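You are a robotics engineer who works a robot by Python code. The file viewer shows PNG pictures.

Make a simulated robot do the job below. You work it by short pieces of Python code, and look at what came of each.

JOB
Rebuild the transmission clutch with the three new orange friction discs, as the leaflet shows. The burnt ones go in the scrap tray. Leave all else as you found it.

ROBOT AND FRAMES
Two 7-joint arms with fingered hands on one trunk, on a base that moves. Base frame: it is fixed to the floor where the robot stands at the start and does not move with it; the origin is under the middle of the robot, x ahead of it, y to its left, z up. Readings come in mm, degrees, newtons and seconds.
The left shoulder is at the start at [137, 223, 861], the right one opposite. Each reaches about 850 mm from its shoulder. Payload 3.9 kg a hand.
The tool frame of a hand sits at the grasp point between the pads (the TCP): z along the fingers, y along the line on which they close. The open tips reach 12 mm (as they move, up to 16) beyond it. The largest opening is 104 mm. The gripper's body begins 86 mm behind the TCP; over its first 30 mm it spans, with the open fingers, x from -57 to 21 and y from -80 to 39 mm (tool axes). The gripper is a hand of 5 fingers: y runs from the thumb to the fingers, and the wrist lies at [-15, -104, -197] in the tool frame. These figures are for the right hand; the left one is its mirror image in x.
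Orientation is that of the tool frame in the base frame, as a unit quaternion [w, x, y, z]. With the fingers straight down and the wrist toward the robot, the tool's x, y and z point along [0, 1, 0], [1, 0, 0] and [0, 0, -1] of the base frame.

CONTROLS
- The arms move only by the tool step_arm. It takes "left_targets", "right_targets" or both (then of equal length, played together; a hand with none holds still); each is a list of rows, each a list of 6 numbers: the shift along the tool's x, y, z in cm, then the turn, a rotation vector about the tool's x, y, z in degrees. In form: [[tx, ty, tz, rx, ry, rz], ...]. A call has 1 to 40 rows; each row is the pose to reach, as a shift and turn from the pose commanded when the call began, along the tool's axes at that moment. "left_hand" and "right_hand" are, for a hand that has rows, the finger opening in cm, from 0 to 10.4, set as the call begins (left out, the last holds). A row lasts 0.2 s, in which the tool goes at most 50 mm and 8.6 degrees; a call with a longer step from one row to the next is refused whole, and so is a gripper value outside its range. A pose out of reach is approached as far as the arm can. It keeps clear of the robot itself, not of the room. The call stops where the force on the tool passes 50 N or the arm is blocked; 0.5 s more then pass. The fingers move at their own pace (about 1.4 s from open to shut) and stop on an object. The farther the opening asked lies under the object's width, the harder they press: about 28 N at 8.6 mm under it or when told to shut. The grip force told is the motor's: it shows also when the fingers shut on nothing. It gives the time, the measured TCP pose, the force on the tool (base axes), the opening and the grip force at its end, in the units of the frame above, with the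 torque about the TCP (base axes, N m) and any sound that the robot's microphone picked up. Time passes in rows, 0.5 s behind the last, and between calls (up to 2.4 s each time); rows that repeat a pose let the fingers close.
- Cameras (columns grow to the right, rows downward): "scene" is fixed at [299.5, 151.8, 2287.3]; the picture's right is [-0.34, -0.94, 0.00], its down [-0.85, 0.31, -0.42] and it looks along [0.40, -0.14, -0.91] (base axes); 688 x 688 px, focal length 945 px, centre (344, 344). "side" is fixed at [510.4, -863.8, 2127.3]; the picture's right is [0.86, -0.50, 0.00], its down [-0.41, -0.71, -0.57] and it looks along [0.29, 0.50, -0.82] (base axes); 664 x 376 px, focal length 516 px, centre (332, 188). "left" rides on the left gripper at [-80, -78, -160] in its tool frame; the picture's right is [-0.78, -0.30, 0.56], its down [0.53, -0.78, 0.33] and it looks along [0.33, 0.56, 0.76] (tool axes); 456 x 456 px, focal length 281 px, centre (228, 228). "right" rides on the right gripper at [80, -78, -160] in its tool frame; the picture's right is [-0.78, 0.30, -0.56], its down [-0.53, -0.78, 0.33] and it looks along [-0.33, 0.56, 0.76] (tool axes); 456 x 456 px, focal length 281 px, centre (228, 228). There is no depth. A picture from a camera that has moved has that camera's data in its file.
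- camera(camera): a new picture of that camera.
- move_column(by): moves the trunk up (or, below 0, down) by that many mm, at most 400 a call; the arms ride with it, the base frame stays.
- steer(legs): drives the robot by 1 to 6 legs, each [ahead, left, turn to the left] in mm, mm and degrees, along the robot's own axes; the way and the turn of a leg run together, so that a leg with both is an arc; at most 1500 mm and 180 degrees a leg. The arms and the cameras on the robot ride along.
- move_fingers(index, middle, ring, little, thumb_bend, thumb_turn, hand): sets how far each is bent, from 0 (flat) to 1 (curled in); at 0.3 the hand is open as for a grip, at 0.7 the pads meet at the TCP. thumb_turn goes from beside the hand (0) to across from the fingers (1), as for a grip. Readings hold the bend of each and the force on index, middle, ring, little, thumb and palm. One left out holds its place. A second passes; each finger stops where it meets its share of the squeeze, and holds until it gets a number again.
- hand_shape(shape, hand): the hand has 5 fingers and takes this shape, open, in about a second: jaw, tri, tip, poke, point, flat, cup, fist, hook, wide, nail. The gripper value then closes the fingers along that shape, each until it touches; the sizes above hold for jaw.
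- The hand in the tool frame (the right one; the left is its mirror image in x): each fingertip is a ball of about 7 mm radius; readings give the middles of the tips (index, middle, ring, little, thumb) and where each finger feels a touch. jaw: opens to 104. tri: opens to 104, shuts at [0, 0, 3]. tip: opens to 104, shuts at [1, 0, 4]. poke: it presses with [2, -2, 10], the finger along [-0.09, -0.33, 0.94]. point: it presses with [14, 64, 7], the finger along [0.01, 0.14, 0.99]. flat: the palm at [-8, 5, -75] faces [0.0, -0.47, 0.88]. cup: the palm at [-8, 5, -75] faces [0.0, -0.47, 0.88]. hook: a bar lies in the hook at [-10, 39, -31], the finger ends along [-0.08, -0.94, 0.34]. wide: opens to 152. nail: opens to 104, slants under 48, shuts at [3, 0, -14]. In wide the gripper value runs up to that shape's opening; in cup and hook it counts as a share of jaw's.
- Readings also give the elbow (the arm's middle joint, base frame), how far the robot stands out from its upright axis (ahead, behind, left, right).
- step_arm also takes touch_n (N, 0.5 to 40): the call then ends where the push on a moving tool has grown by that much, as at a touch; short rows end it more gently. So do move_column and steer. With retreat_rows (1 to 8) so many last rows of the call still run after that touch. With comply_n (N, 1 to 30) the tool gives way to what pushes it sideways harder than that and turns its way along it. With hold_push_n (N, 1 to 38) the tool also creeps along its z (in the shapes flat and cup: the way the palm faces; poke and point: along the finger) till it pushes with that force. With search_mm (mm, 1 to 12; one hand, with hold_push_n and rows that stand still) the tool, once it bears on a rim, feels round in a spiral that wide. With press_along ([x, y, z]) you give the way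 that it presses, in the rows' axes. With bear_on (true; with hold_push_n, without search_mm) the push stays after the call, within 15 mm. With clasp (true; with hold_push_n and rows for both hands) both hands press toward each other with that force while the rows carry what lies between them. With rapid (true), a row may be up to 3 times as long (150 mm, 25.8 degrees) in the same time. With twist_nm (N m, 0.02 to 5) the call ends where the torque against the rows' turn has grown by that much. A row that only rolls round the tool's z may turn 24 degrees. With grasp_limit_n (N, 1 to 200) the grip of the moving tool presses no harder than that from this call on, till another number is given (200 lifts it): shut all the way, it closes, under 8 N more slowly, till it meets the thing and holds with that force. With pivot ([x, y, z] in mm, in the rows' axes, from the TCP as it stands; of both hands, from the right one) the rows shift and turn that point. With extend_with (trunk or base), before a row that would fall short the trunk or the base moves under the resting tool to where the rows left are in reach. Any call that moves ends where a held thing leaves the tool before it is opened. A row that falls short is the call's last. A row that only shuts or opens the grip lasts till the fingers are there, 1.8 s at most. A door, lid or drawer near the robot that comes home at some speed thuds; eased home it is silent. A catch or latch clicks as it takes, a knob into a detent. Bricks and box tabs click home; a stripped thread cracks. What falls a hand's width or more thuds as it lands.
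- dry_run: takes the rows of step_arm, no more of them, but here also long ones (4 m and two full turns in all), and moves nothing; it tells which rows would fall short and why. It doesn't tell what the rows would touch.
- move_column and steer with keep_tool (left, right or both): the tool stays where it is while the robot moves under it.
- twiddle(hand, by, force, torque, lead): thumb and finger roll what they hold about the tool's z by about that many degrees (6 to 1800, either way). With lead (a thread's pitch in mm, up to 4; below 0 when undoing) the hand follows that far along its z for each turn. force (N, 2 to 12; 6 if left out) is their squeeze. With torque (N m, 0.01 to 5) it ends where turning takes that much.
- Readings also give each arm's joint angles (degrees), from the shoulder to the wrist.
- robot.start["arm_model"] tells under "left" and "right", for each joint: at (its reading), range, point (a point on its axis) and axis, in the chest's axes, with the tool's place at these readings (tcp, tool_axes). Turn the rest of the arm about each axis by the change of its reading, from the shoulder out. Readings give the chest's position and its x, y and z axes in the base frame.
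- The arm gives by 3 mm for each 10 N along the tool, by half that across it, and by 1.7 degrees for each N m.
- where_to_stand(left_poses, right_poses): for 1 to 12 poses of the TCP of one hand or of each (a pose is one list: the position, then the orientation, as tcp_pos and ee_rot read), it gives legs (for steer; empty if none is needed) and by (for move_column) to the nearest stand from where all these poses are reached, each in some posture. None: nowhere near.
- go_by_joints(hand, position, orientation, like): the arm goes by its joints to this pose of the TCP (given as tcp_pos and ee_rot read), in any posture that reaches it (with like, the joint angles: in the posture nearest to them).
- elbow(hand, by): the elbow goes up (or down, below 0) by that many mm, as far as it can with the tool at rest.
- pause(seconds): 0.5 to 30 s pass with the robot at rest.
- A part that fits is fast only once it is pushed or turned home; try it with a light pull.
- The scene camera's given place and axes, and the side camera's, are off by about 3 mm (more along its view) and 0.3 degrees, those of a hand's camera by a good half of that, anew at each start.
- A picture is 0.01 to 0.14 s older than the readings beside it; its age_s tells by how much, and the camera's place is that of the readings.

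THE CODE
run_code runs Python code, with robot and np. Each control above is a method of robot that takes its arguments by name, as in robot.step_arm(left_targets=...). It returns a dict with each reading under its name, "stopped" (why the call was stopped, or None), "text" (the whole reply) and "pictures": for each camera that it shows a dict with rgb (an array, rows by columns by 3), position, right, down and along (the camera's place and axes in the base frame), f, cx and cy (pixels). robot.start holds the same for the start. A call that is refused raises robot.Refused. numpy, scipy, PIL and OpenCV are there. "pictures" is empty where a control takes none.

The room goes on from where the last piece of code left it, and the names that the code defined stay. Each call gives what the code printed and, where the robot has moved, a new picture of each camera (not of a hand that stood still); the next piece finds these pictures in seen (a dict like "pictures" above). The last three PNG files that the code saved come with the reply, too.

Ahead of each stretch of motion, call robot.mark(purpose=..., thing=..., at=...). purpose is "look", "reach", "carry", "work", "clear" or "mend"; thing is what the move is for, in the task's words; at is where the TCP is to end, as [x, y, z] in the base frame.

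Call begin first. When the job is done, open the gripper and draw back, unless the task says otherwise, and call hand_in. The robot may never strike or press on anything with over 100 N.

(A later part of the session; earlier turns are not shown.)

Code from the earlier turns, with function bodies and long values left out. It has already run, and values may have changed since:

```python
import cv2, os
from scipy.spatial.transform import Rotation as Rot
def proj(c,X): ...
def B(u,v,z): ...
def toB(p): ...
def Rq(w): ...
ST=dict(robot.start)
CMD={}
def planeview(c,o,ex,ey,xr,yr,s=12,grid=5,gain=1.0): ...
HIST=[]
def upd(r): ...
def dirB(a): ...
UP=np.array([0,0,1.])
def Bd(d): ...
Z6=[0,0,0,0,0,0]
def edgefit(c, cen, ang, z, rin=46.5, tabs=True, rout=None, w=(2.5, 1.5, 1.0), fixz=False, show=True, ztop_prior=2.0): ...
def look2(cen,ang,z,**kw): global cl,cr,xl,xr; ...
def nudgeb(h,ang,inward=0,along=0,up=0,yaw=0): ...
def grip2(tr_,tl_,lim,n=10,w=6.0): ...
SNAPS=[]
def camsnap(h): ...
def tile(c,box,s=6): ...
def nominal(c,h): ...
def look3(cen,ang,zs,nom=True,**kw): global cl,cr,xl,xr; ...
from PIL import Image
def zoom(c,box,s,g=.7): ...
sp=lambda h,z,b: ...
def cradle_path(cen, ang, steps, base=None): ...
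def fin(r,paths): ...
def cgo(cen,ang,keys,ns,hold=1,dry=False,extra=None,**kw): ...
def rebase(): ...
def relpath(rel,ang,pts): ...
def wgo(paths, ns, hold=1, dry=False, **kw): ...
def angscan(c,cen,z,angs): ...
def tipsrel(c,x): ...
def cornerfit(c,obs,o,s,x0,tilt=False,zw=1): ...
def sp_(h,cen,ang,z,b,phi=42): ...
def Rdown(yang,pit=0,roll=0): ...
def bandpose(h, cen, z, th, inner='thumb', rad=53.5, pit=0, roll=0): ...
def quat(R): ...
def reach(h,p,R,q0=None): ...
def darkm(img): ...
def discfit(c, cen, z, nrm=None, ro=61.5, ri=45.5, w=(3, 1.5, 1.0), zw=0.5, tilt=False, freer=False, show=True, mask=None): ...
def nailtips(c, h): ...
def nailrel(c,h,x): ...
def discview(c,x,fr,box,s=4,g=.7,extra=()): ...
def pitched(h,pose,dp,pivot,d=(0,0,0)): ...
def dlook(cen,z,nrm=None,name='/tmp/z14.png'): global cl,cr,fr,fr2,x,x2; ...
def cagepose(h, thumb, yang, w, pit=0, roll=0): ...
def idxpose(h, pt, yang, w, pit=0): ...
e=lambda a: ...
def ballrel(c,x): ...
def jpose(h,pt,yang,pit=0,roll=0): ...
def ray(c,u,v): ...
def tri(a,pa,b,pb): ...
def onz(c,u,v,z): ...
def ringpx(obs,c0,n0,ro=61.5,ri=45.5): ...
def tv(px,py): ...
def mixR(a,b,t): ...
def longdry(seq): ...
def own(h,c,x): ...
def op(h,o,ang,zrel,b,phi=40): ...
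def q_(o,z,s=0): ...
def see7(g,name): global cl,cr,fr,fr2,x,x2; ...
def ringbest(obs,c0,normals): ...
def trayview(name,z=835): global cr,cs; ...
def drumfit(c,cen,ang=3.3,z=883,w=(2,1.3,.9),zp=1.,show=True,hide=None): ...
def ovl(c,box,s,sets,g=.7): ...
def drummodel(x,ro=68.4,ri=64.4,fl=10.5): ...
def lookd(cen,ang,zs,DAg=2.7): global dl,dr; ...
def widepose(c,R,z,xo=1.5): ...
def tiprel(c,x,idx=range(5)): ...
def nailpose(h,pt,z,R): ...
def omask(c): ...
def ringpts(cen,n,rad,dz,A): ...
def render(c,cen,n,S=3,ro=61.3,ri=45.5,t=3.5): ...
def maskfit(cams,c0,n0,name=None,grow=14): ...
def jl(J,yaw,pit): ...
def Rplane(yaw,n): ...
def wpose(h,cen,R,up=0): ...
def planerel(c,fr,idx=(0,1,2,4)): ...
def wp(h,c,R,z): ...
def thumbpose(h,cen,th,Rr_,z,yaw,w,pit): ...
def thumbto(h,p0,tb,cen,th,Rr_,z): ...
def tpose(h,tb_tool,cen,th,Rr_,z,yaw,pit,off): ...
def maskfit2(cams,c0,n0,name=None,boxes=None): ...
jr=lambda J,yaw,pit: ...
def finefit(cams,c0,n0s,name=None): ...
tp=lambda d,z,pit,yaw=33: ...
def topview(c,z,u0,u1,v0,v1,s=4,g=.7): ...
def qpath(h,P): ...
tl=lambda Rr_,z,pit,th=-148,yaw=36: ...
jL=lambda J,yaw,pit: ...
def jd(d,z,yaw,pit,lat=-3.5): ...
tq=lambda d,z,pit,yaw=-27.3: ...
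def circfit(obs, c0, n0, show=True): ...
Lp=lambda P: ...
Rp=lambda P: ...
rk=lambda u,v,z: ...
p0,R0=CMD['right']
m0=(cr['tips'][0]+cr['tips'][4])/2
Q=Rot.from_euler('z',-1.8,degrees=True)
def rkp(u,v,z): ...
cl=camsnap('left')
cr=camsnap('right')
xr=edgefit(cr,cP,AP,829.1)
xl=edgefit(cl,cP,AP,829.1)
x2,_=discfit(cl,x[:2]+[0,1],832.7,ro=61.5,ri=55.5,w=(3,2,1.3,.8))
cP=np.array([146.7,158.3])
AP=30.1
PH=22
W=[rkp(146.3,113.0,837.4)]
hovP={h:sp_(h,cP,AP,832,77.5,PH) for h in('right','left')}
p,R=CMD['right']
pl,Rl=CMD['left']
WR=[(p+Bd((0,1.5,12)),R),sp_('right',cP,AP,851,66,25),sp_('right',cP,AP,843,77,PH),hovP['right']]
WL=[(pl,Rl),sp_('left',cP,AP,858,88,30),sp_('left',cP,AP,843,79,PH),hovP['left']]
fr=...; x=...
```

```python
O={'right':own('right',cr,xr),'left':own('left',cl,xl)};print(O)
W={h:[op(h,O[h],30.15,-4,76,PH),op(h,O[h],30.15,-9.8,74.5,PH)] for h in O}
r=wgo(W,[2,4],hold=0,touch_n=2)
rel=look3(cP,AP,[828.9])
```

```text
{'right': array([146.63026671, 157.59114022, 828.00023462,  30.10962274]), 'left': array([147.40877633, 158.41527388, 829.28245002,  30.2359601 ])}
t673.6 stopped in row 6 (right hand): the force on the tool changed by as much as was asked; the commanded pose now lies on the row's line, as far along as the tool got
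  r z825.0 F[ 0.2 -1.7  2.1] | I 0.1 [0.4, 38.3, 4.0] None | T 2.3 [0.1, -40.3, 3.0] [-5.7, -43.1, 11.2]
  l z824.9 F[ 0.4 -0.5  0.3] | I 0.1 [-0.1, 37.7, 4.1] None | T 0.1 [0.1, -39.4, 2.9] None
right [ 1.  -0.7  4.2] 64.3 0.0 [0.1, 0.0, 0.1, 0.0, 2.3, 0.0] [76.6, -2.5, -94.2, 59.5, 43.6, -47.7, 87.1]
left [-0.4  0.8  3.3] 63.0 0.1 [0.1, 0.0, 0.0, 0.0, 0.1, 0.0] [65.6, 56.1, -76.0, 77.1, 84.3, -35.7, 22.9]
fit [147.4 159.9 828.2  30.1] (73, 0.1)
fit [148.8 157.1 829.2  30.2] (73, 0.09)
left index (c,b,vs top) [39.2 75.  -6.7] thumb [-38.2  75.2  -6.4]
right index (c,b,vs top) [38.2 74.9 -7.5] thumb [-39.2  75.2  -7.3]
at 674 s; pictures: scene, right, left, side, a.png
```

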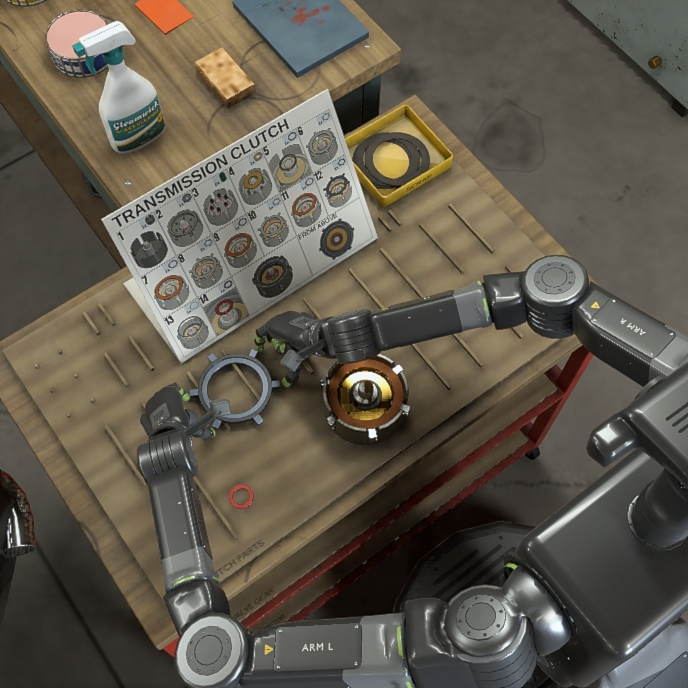

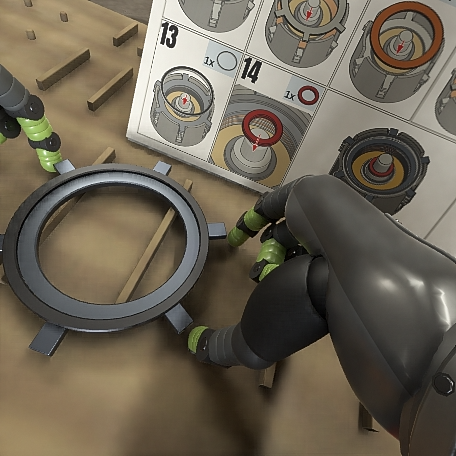

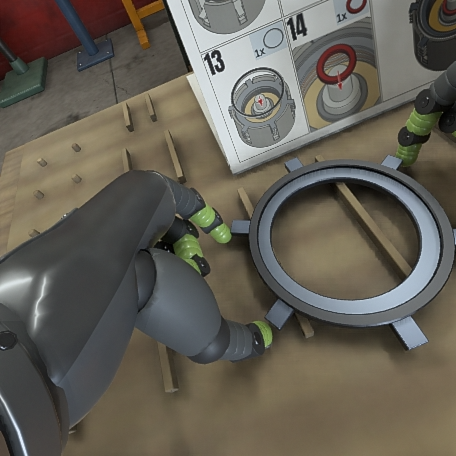

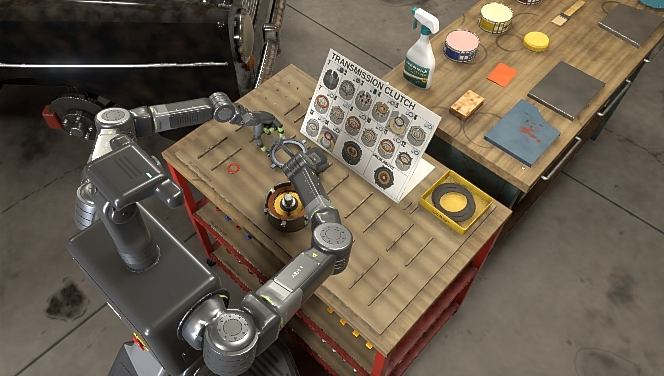

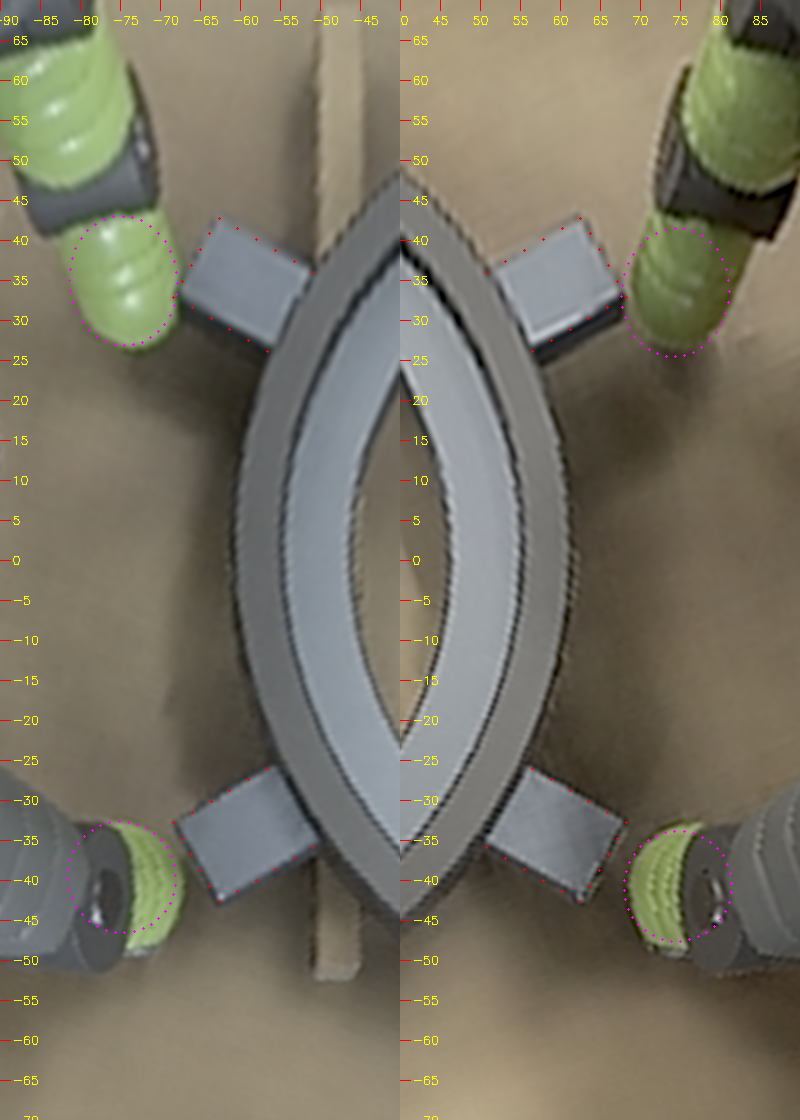

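```python
S=[(h,c) for h,c in SNAPS if 663.5<c['clock']<664.2];cL=[c for h,c in S if h=='left'][0];cR=[c for h,c in S if h=='right'][0]
Rt=cR['R'];pt=cR['tcp'];ft=cR['ft'];print(ft)
im=zoom(cL,(316,130,456,270),7).copy()
def T(p): return pt+Rt.apply(p)
for i in range(4):
    u,v=proj(cL,T(ft[i])[None])[0];cv2.circle(im,(int((u-316+.5)*7),int((v-130+.5)*7)),4,(0,255,255),-1)
for xx,col in((-10,(255,0,0)),(-26,(255,255,0)),(-40,(255,0,255))):
    for y in(0,10,20,30,40):
        for z in(-20,-30,-40,-50):
            u,v=proj(cL,T([xx,y,z])[None])[0]
            if (xx==-10): cv2.putText(im,'%d,%d'%(y,z),(int((u-316)*7)+4,int((v-130)*7)),0,.4,col)
            cv2.circle(im,(int((u-316+.5)*7),int((v-130+.5)*7)),2,col,-1)
Image.fromarray(im).save('k88.png')
print(Rt.inv().apply(cL['position']-pt).round())
print(ST['right_bend'],ST['left_bend'])
```

```text
[[  0.5  23.4   4.3]
 [ -8.8  -4.  -46.7]
 [-25.1  -6.9 -54.8]
 [-35.9  -7.6 -62. ]
 [ -0.1 -25.6   3. ]]
[ 218.  -72. -100.]
[0.46, 0.93, 0.95, 0.96, 0.44, 1.0] [0.46, 0.93, 0.95, 0.96, 0.45, 1.0]
at 674 s; pictures: k88.png
```

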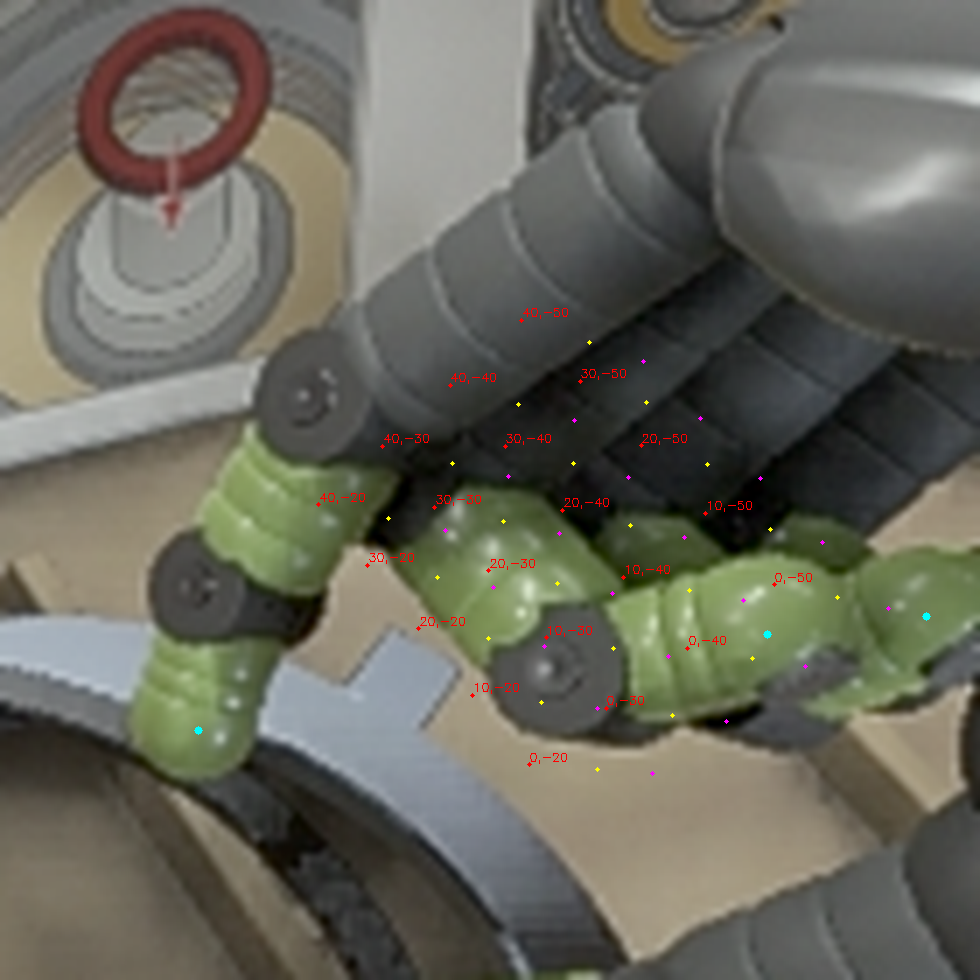

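```python
O={'right':own('right',cr,xr),'left':own('left',cl,xl)};print(O)
W={h:[op(h,O[h],30.15,z,b,ph) for b,z,ph in((70.8,-6.9,22),(70.3,-6.7,29),(69.5,-6.4,37))] for h in O}
robot.mark(purpose='carry',thing='pressure plate with the snap ring',at=list(W['right'][-1][0]))
r=wgo(W,[3,2,3],hold=1,grasp_limit_n=2)
rel=look3(cP,AP,[829,831,833])
```

```text
{'right': array([148.09202267, 157.45256811, 829.8178594 ,  30.17788044]), 'left': array([146.49461046, 158.68921932, 829.32580678,  30.14235106])}
t675.9 
  r z825.4 F[ 0.  -3.4  1.1] | I 2.1 [-0.1, 37.0, 3.8] [3.0, 34.4, 6.8] | T 3.3 [-0.8, -40.3, 3.9] [-3.5, -41.2, 9.1]
  l z825.3 F[-0.6  4.1  1.5] | I 2.1 [0.3, 39.4, 4.5] [-3.3, 36.1, 7.5] | T 3.5 [0.9, -40.0, 3.0] [2.0, -39.6, 9.8]
right [-0.5 -1.1 -0.8] 60.2 0.6 [2.1, 0.0, 0.0, 0.1, 3.3, 0.1] [70.5, 3.4, -89.2, 63.7, 37.0, -35.8, 94.2]
left [1.  1.9 0.7] 65.8 1.6 [2.1, 0.0, 0.1, 0.0, 3.5, 0.0] [56.4, 55.0, -64.9, 69.7, 109.6, -35.0, 1.9]
fit [147.6 158.9 829.7  29.5] (90, 0.16)
fit [146.8 156.  828.1  29.6] (93, 0.15)
left index (c,b,vs top) [38.7 72.1 -6. ] thumb [-38.7  71.1  -6.5]
right index (c,b,vs top) [40.2 70.2 -6.4] thumb [-37.2  70.5  -6.5]
at 676 s; pictures: scene, right, left, side, a.png
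```

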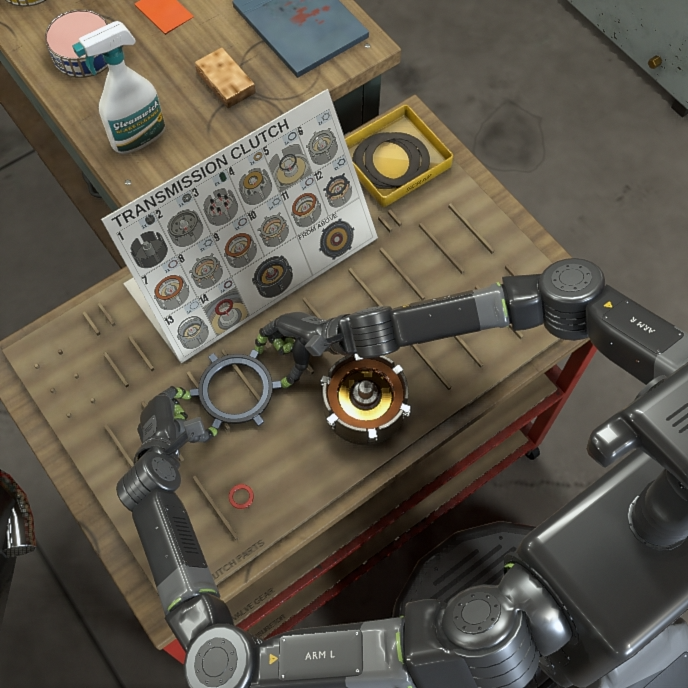

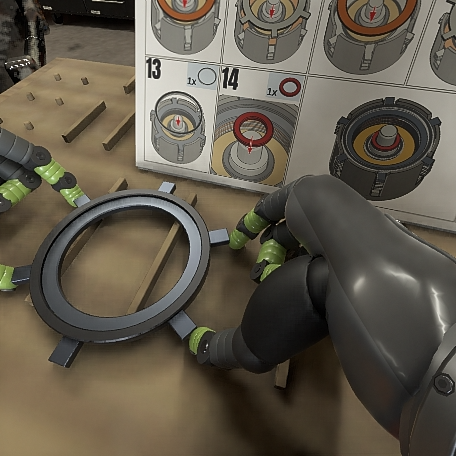

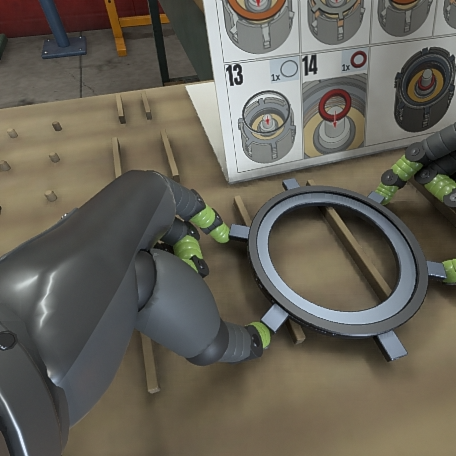

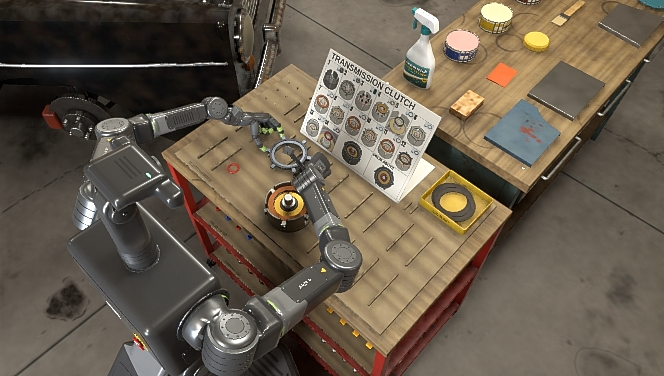

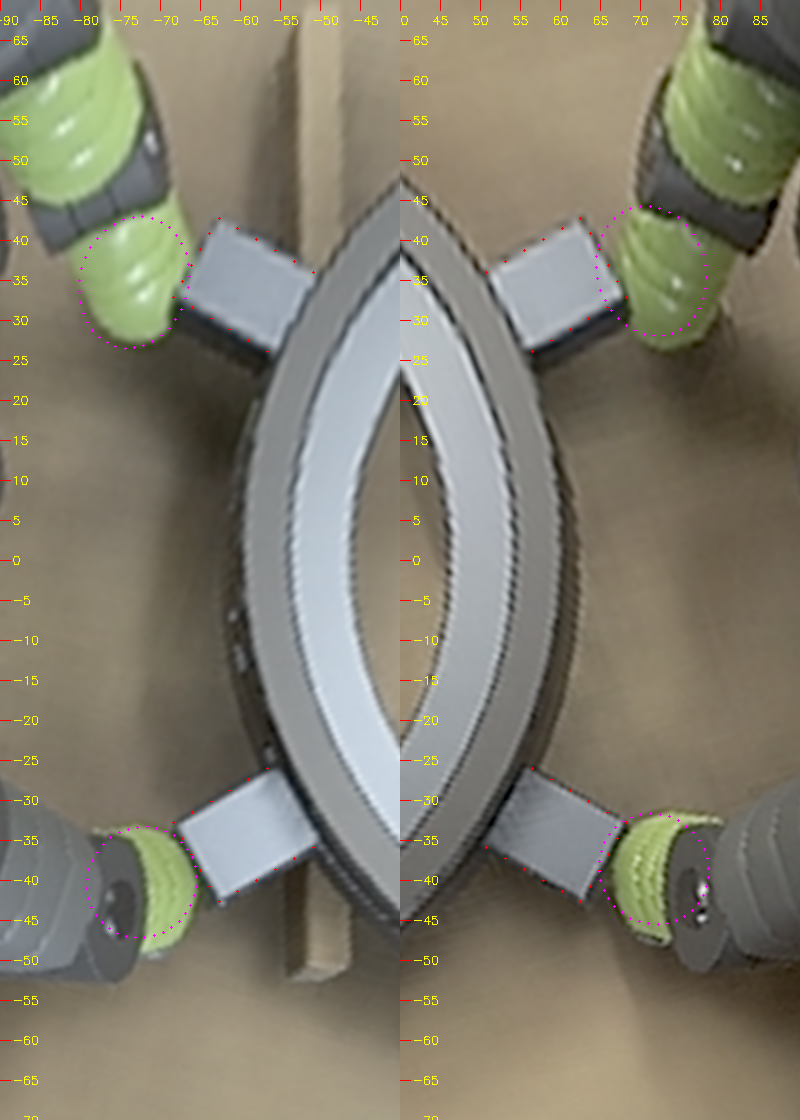

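```python
for rec in HIST:
    if (178<rec['clock']<193 or 653<rec['clock']<657) and 'right_tcp_pos' in rec and 'left_tcp_pos' in rec:
        print(round(rec['clock'],1))
        for h in('right','left'):
            p=np.array(rec[h+'_tcp_pos']);R=Rq(rec[h+'_ee_rot']);ft=np.array(rec[h+'_fingertips']);t=rec.get(h+'_touch') or [None]*5
            print('  ',h[0],'I',toB(p+R.apply(ft[0])).round(1),ft[0],t[0],rec[h+'_finger forces'][0],'T',toB(p+R.apply(ft[4])).round(1),ft[4],t[4],rec[h+'_finger forces'][4],'phi %.0f'%np.degrees(np.arccos(-R.apply([0,0,1])[2])))
print([ (h,c['clock']) for h,c in SNAPS][:6])
```

```text
179.2
   r I [ 17.3 -86.1 870. ] [-0.3 56.1  2.8] None 0.0 T [-80.6 -29.4 869.7] [  0.6 -57.    2.4] None 0.0 phi 25
   l I [ 79.1  25.4 870.8] [-0.8 55.8  2.8] None 0.1 T [-18.6  81.1 870.3] [ -0.5 -56.6   1.9] None 0.1 phi 25
181.2
   r I [  7.5 -75.4 867.5] [ 0.  41.8  3.3] [0.2, 40.7, 1.7] 4.8 T [-69.  -31.1 867.5] [  1.  -46.5   2.8] [-0.1, -44.0, -2.1] 5.0 phi 25
   l I [ 69.1  28.  867.2] [-0.6 45.5  4.7] [-1.4, 42.2, 2.0] 3.4 T [ -9.5  73.4 868. ] [ -0.4 -45.3   2.7] [-0.6, -42.5, 2.0] 3.6 phi 25
182.7
   r I [  6.1 -75.3 872.1] [-0.2 41.5  4. ] [1.5, 39.7, 2.9] 9.3 T [-70.1 -31.1 873. ] [  1.  -46.5   2.8] [0.1, -44.2, 0.0] 5.8 phi 25
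   l I [ 67.7  30.1 873.5] [-0.2 44.4  4.3] [-0.5, 41.4, 2.3] 4.3 T [-10.2  74.7 874.4] [ -0.4 -45.3   2.7] [0.1, -44.1, 0.4] 4.7 phi 25
184.1
   r I [  8.  -76.  885.5] [ 0.2 41.4  4. ] [0.5, 40.4, 1.4] 4.7 T [-66.6 -32.7 885.9] [  1.2 -44.8   3.1] [-0.9, -43.1, 0.0] 4.7 phi 25
   l I [ 67.7  28.3 888.3] [-1.8 44.8  4.1] [-0.8, 43.6, 1.7] 5.0 T [-10.4  73.3 888. ] [ -1.2 -45.3   3.2] [-1.3, -42.8, 0.7] 4.8 phi 25
185.0
   r I [  7.7 -76.2 903.8] [ 0.2 41.4  4. ] [0.1, 40.5, 2.2] 4.9 T [-66.8 -32.8 904.1] [  1.2 -44.8   3.1] [-1.9, -42.8, 0.2] 4.6 phi 25
   l I [ 68.8  27.6 905.1] [-1.8 44.8  4.1] [0.0, 42.6, 2.0] 4.9 T [ -9.3  72.5 904.8] [ -1.2 -45.3   3.2] [-1.0, -41.9, 0.6] 4.8 phi 25
190.6
   r I [195.9 111.9 829.1] [ 0.1 42.3  4.3] [-0.4, 40.5, 2.0] 4.5 T [108.8 112.9 830.1] [  1.2 -44.8   3.1] [0.2, -42.5, 0.5] 4.2 phi 25
   l I [196.9 232.6 829.7] [-1.8 44.8  4.1] [-0.6, 42.8, 1.9] 4.9 T [106.8 233.3 829.6] [ -1.2 -45.3   3.2] [-0.2, -42.8, 1.2] 4.7 phi 25
191.7
   r I [197.9 113.4 824.8] [ 0.1 41.2  3.9] [0.1, 40.3, 1.9] 3.7 T [111.9 114.2 825.4] [  1.2 -44.8   3.1] [0.7, -43.2, 0.6] 4.8 phi 25
   l I [197.7 230.7 824.2] [-1.  43.3  3.7] [0.5, 41.6, 1.8] 4.3 T [109.1 230.3 823.9] [ -1.2 -45.3   3.2] [-0.8, -42.4, 0.8] 5.1 phi 25
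653.3
   r I [201.3 111.1 821.1] [ 0.  45.7  4.2] [-1.4, 43.1, 0.1] 6.2 T [106.7 110.4 821. ] [  0.4 -48.9   3.3] [-1.2, -44.1, -0.9] 5.7 phi 28
   l I [201.4 230.8 822.2] [ 0.1 47.2  3.4] [0.4, 41.6, -3.8] 5.1 T [103.6 229.2 822.1] [ -0.8 -50.6   3.1] [0.8, -46.2, -0.5] 5.4 phi 28
655.1
   r I [199.3 109.3 841.2] [ 0.  45.7  4.2] [-0.4, 41.5, 1.1] 5.7 T [104.7 109.1 842.4] [  1.4 -48.9   2.6] [0.0, -44.1, -2.0] 5.7 phi 28
   l I [195.9 230.  842. ] [ 0.8 45.9  4.5] [0.2, 41.9, -3.2] 4.5 T [ 99.4 228.5 843.1] [ -0.8 -50.6   3.1] [-0.8, -43.3, -4.0] 4.0 phi 28
656.6
   r I [194.5 103.1 870.6] [-1.3 46.9  3.5] [-0.6, 41.7, -0.1] 5.9 T [ 98.7 106.1 871.6] [  1.4 -48.9   2.6] [-0.2, -44.1, -1.0] 5.7 phi 28
   l I [187.3 225.9 872. ] [ 0.3 38.   3.5] None 0.0 T [107.4 225.8 871.2] [  0.1 -41.9   3.3] None 0.1 phi 28
[('left', 226.7), ('right', 226.7), ('left', 227.7), ('right', 227.7), ('left', 230.3), ('right', 230.3)]
at 676 s; pictures: none, as the robot has not moved
```

```python
PH=25
W={h:[op(h,O[h],29.8,-5,76,34),op(h,O[h],29.8,-3.5,77,29),op(h,O[h],29.8,-3.8,68,PH),op(h,O[h],29.8,-4.3,59.3,PH)] for h in O}
robot.mark(purpose='mend',thing='pressure plate with the snap ring',at=list(W['right'][-1][0]))
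r=wgo({h:w[:1] for h,w in W.items()},[2],hold=0)
r=wgo({h:w[1:] for h,w in W.items()},[3,2,3],hold=1,left_hand=9.5,right_hand=9.5,grasp_limit_n=4.5)
rel=look2(cP,29.8,829)
```

```text
t677.2 stopped in row 2 (left hand): the held thing left the tool; the commanded pose is now the measured one
  r z826.3 F[ 0.2 -0.5  0.3] | I 0.0 [-0.4, 38.3, 3.9] None | T 0.0 [0.0, -39.2, 3.0] None
  l z827.4 F[ 0.2  0.4 -1. ] | I 0.1 [0.3, 39.4, 4.5] None | T 0.1 [-0.5, -39.2, 2.3] None
right [-1.4  2.3 -0.9] 60.8 0.1 [0.0, 0.0, 0.1, 0.0, 0.0, 0.1] [71.6, 3.1, -89.8, 64.5, 37.4, -38.9, 93.4]
left [ 0.4  0.9 -0.4] 64.0 0.1 [0.1, 0.0, 0.0, 0.0, 0.1, 0.0] [58.0, 55.3, -66.4, 70.0, 106.6, -35.8, 3.6]
t679.2 
  r z827.8 F[-0.1  0.4  1.1] | I 0.1 [-0.1, 55.4, 3.5] None | T 0.1 [0.1, -56.2, 2.6] None
  l z827.3 F[-0.8  0.2 -0.3] | I 0.1 [0.5, 54.0, 4.2] None | T 0.0 [-0.4, -55.1, 3.3] None
right [ 0.7  0.  -0.1] 92.8 0.0 [0.1, 0.1, 0.1, 0.1, 0.1, 0.0] [74.8, -3.7, -91.5, 58.1, 41.2, -46.4, 88.0]
left [ 0.6 -0.6  0. ] 93.3 0.0 [0.1, 0.0, 0.0, 0.1, 0.0, 0.0] [63.9, 55.3, -73.9, 77.3, 86.7, -34.9, 22.2]
fit u,v,z,ang [145.49 157.49 830.07  29.63] n 82 mad 0.09
fit u,v,z,ang [146.29 155.9  829.24  29.5 ] n 89 mad 0.06
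left index (c,b,vs top) [55.8 58.9 -4.5] thumb [-53.3  58.6  -4.7]
right index (c,b,vs top) [57.9 59.1 -3.2] thumb [-53.7  60.4  -3.9]
at 679 s; pictures: scene, right, left, side, a.png
```

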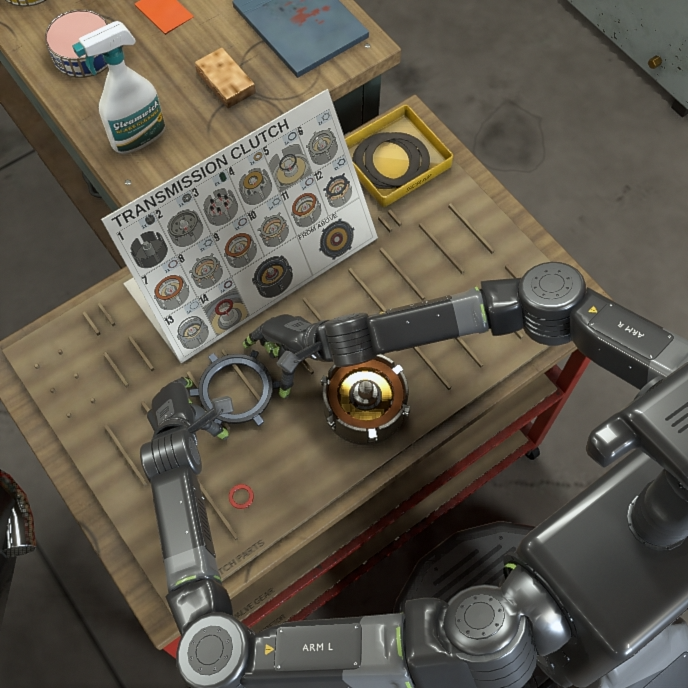

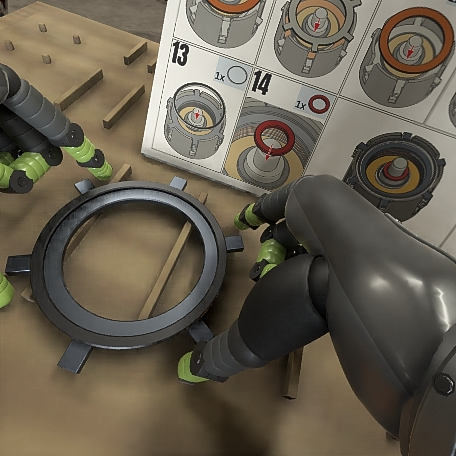

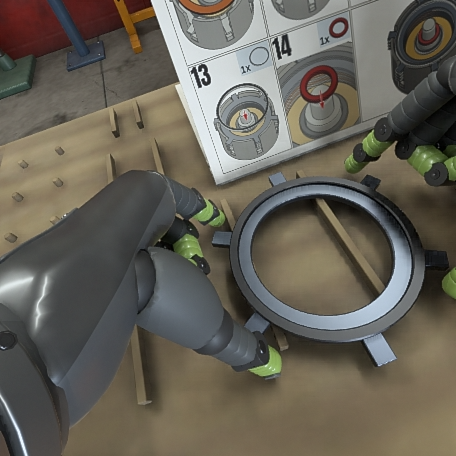

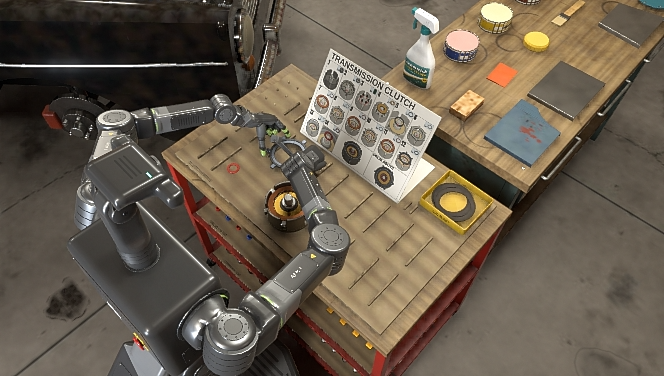

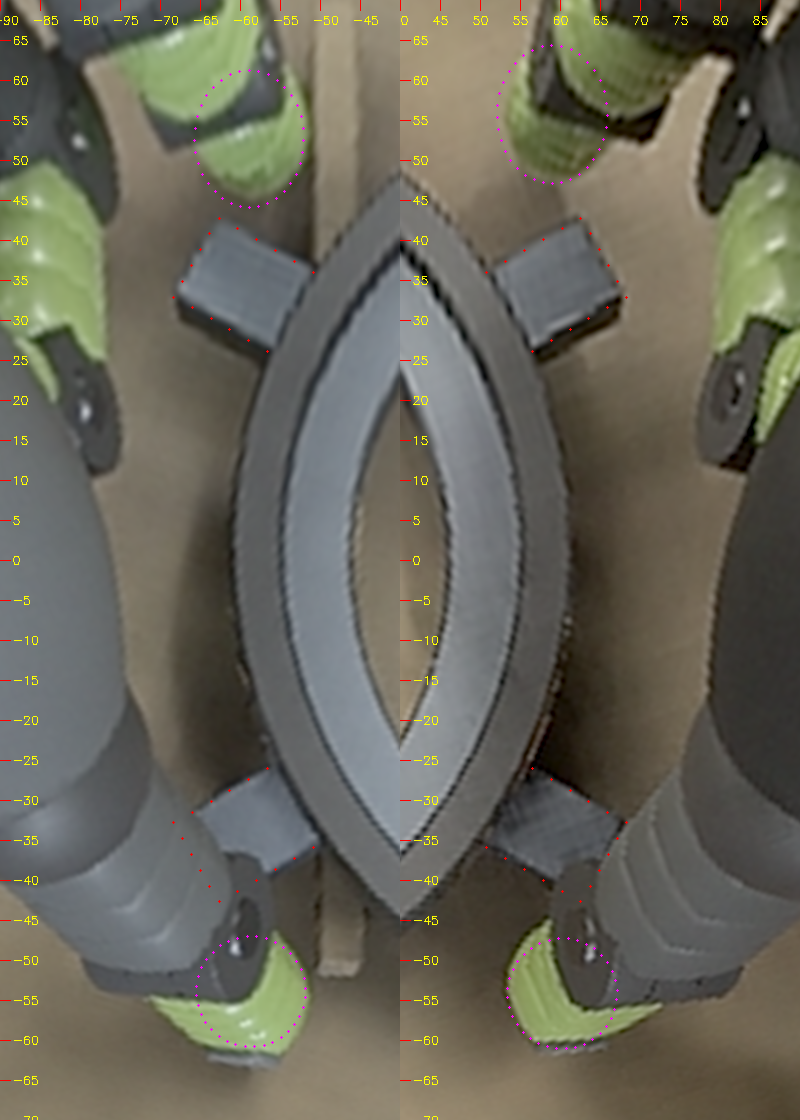

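```python
robot.mark(purpose='mend',thing='pressure plate with the snap ring',at=[float(v) for v in CMD['right'][0]])
r=grip2(nudgeb('right',29.6,.9,-1.9,-.7,yaw=-.4),nudgeb('left',29.6,0,-1.1,.2),4.5,n=8)
rel=look2(cP,29.6,829.5)
```

```text
t 681.0 
  right [145.   97.2 827.8] F_B [-0.47  1.69  0.23] M [-0.02, -0.03, 0.02] ff [5.7, 0.0, 0.0, 0.0, 6.0, 0.0]
      tip [1.7, 46.1, 3.8] touch [-1.1, 42.2, -0.1]
      tip [0.9, -48.1, 2.2] touch [-1.2, -42.6, -1.1]
  left [146.4 218.4 828.7] F_B [ 0.48 -1.88  0.24] M [-0.03, -0.01, 0.01] ff [5.1, 0.0, 0.0, 0.1, 4.6, 0.0]
      tip [0.0, 45.1, 4.2] touch [2.4, 41.3, 0.9]
      tip [-1.0, -48.4, 3.3] touch [2.0, -43.1, -0.4]
right [-0.4  0.2  0.3] [-1.3, 2.4, 1.2] 80.2 4.2
left [ 0.8 -0.8  0.2] [1.3, -1.9, 0.5] 78.7 4.2
fit u,v,z,ang [147.12 158.45 828.97  29.98] n 81 mad 0.11
fit u,v,z,ang [146.12 156.05 829.91  29.66] n 84 mad 0.07
left index (c,b,vs top) [47.2 57.4 -3.5] thumb [-46.3  57.4  -3.7]
right index (c,b,vs top) [46.1 56.8 -2.7] thumb [-48.1  58.3  -3. ]
at 681 s; pictures: scene, right, left, side, a.png
```

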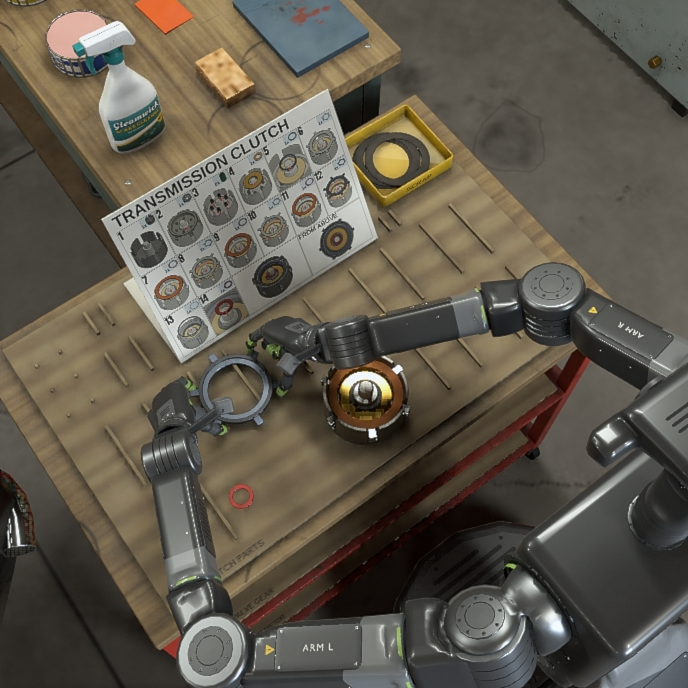

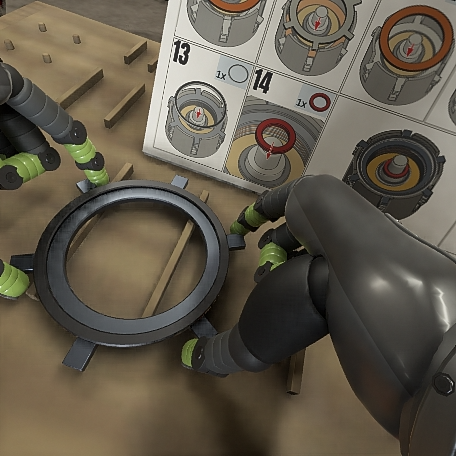

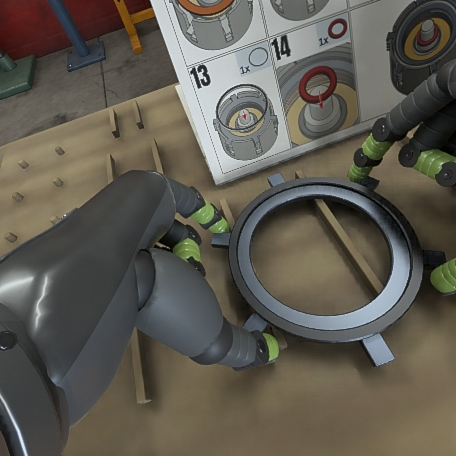

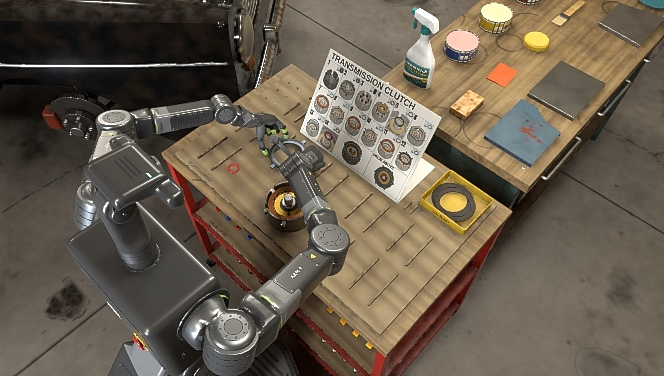

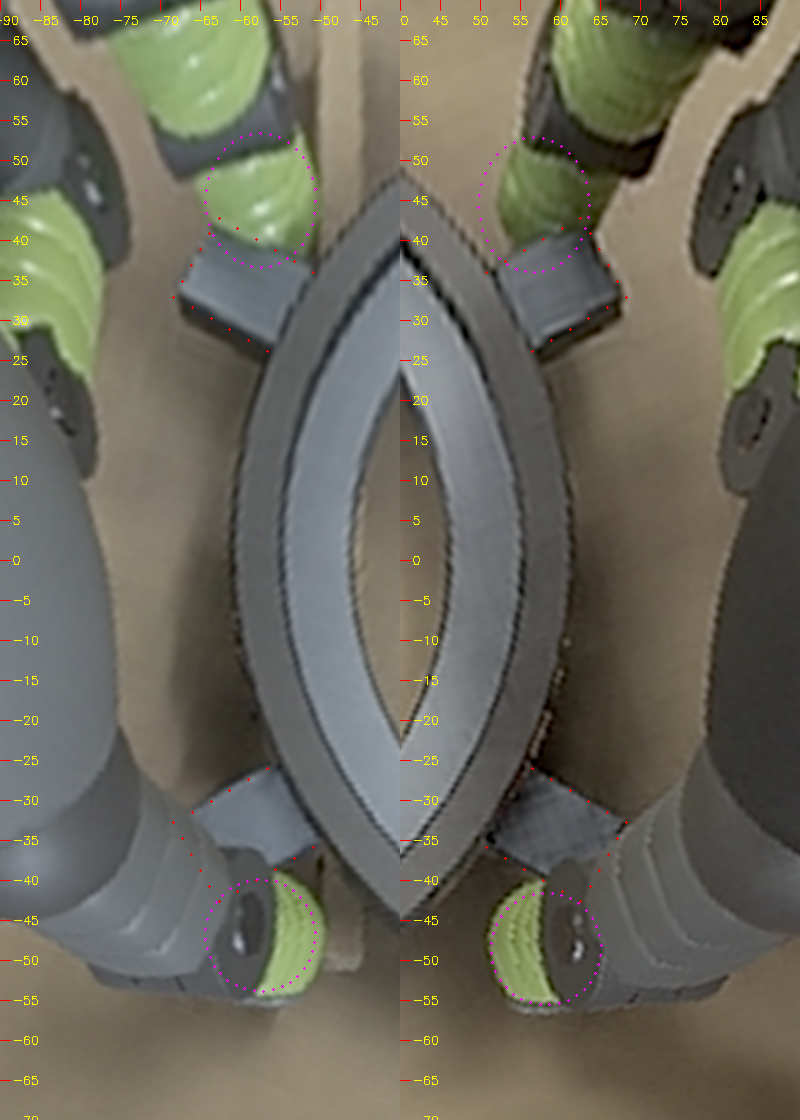

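```python
S=[(h,c) for h,c in SNAPS if 675.5<c['clock']<676.3];cL=[c for h,c in S if h=='left'][0];cR=[c for h,c in S if h=='right'][0]
ims=[]
for c,g,tabs in((cL,(147.6,158.9,829.7,29.5),((180,-1),(60,1),(0,1))),(cR,(146.8,156,828.1,29.6),((180,1),(300,-1),(0,-1)))):
    xx=edgefit(c,g[:2],g[3],g[2],ztop_prior=10);row=[]
    for a,sg in tabs:
        a=a+xx[3]-30;e=dirB(a);t=dirB(a+90)
        o=B(xx[0],xx[1],xx[2])+68*e+sg*5.7*t
        row.append(planeview(c,o,e,UP,(-10,12),(-20,6),s=20,grid=2,gain=1.8))
    ims.append(np.hstack(row))
Image.fromarray(np.vstack(ims)).save('k89.png')
print(ST['right_bend'],[ (r_['right_bend'][0],r_['right_bend'][4],r_['right_fingertips'][0][1],r_['right_fingertips'][4][1]) for r_ in HIST[-22:] if 'right_bend' in r_])
```

```text
fit u,v,z,ang [147.63 158.88 829.64  29.55] n 89 mad 0.16
fit u,v,z,ang [146.85 156.07 827.97  29.6 ] n 93 mad 0.15
[0.39, 0.98, 1.0, 1.0, 0.4, 0.98] [(0.43, 0.43, 42.4, -42.3), (0.43, 0.43, 42.4, -42.3), (0.32, 0.33, 54.7, -55.8), (0.32, 0.33, 54.7, -55.8), (0.32, 0.33, 54.7, -55.8), (0.4, 0.39, 45.7, -48.9), (0.39, 0.39, 45.7, -48.9), (0.39, 0.39, 46.9, -48.9), (0.39, 0.39, 46.9, -48.9), (0.46, 0.43, 36.5, -41.4), (0.41, 0.4, 43.8, -44.9), (0.57, 0.56, 23.4, -25.6), (0.57, 0.56, 23.5, -25.6), (0.56, 0.57, 24.1, -26.3), (0.57, 0.56, 24.1, -24.1), (0.56, 0.55, 24.1, -25.2), (0.46, 0.48, 38.3, -38.4), (0.46, 0.44, 38.3, -40.3), (0.47, 0.46, 37.0, -40.3), (0.46, 0.47, 38.3, -39.2), (0.33, 0.35, 55.4, -56.2), (0.39, 0.4, 46.1, -48.1)]
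at 681 s; pictures: k89.png
```

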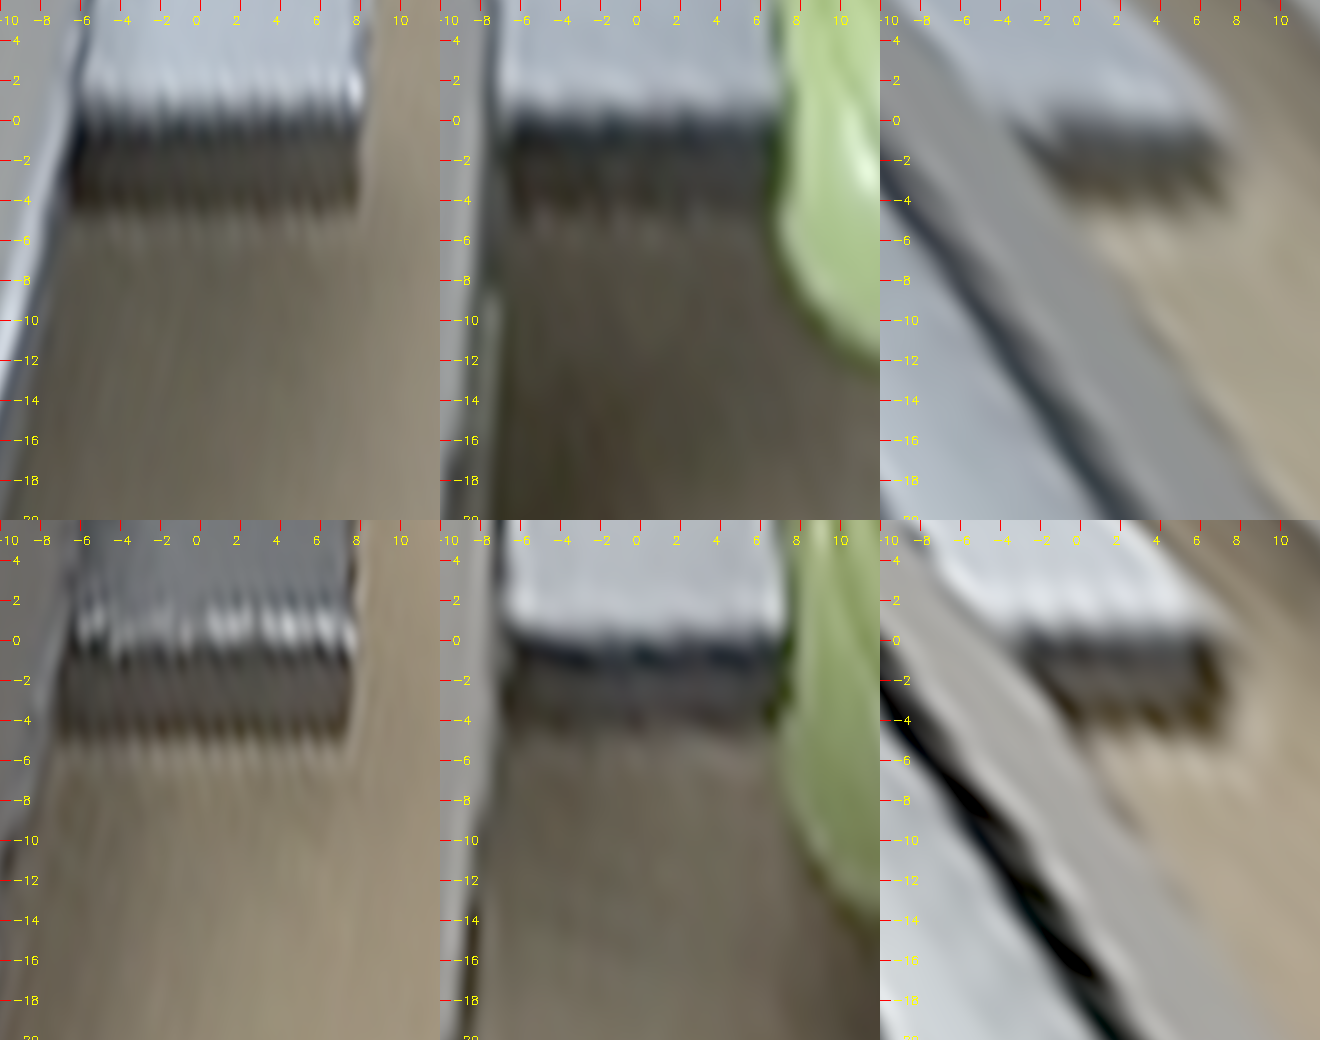

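```python
O={'right':own('right',cr,xr),'left':own('left',cl,xl)};print(O)
TIPS={'right':(np.array([0.3,23.6,4.2]),np.array([0.,-54,2.6])),'left':(np.array([-0.3,23.6,4.2]),np.array([0.,-54,2.8]))}
robot.mark(purpose='mend',thing='pressure plate with the snap ring',at=list(op('right',O['right'],29.8,-2,77,25)[0]))
r=upd(robot.step_arm(right_targets=[Z6],left_targets=[Z6],right_hand=9.2,left_hand=9.2))
W={}
for h in O:
    p,R=CMD[h];e=dirB((-120 if h=='right' else 60)+29.8);q=op(h,O[h],29.8,-2,77,25)
    W[h]=[(p+15*e+1.5*dirB(0)+UP,R),q]
r=wgo(W,[2,3],hold=0)
for h in('right','left'):
    r=upd(robot.move_fingers(index=.57,hand=h));print(h,r[h+'_fingertips'],r[h+'_bend'],r[h+'_shape'])
rel=look3(cP,29.8,[829.3],nom=False)
```

```text
{'right': array([146.36773818, 157.63050149, 828.78568994,  29.66336457]), 'left': array([143.47359148, 160.14031833, 828.82614174,  29.98036819])}
t684.1 
  r z829.0 F[ 0.2  0.9 -0.2] | I 0.0 [0.2, 53.6, 3.7] None | T 0.1 [-0.1, -55.2, 2.8] None
  l z830.4 F[ 0.9 -0.3  0.2] | I 0.0 [-0.1, 53.0, 3.8] None | T 0.1 [-0.6, -54.0, 3.8] None
right [ 0.8 -0.9 -0.3] 90.7 0.0 [0.0, 0.0, 0.1, 0.0, 0.1, 0.0] [75.5, -2.0, -91.9, 57.7, 42.4, -45.6, 87.1]
left [-1.1  0.   0.6] 92.3 0.0 [0.0, 0.1, 0.0, 0.1, 0.1, 0.0] [63.9, 54.6, -72.2, 72.8, 90.4, -36.3, 16.8]
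right [[6.4, 40.8, 6.4], [-7.9, -3.4, -48.0], [-24.5, -7.5, -54.4], [-36.5, -7.4, -61.4], [-0.1, -55.2, 2.8]] [0.42, 0.93, 0.95, 0.96, 0.35, 0.98] fingers
left [[-6.1, 39.7, 5.9], [9.3, -3.4, -47.4], [25.3, -7.1, -54.9], [35.5, -7.8, -62.5], [-0.6, -54.0, 3.8]] [0.43, 0.93, 0.95, 0.96, 0.36, 0.98] fingers
fit [146.1 159.1 829.4  29.7] (77, 0.09)
fit [145.4 156.7 828.8  29.8] (80, 0.17)
left index (c,b,vs top) [53.1 72.3  0.4] thumb [-40.7  77.5  -1.5]
right index (c,b,vs top) [49.1 71.8 -1.9] thumb [-39.4  77.4  -2.6]
at 687 s; pictures: scene, right, left, side, a.png
```

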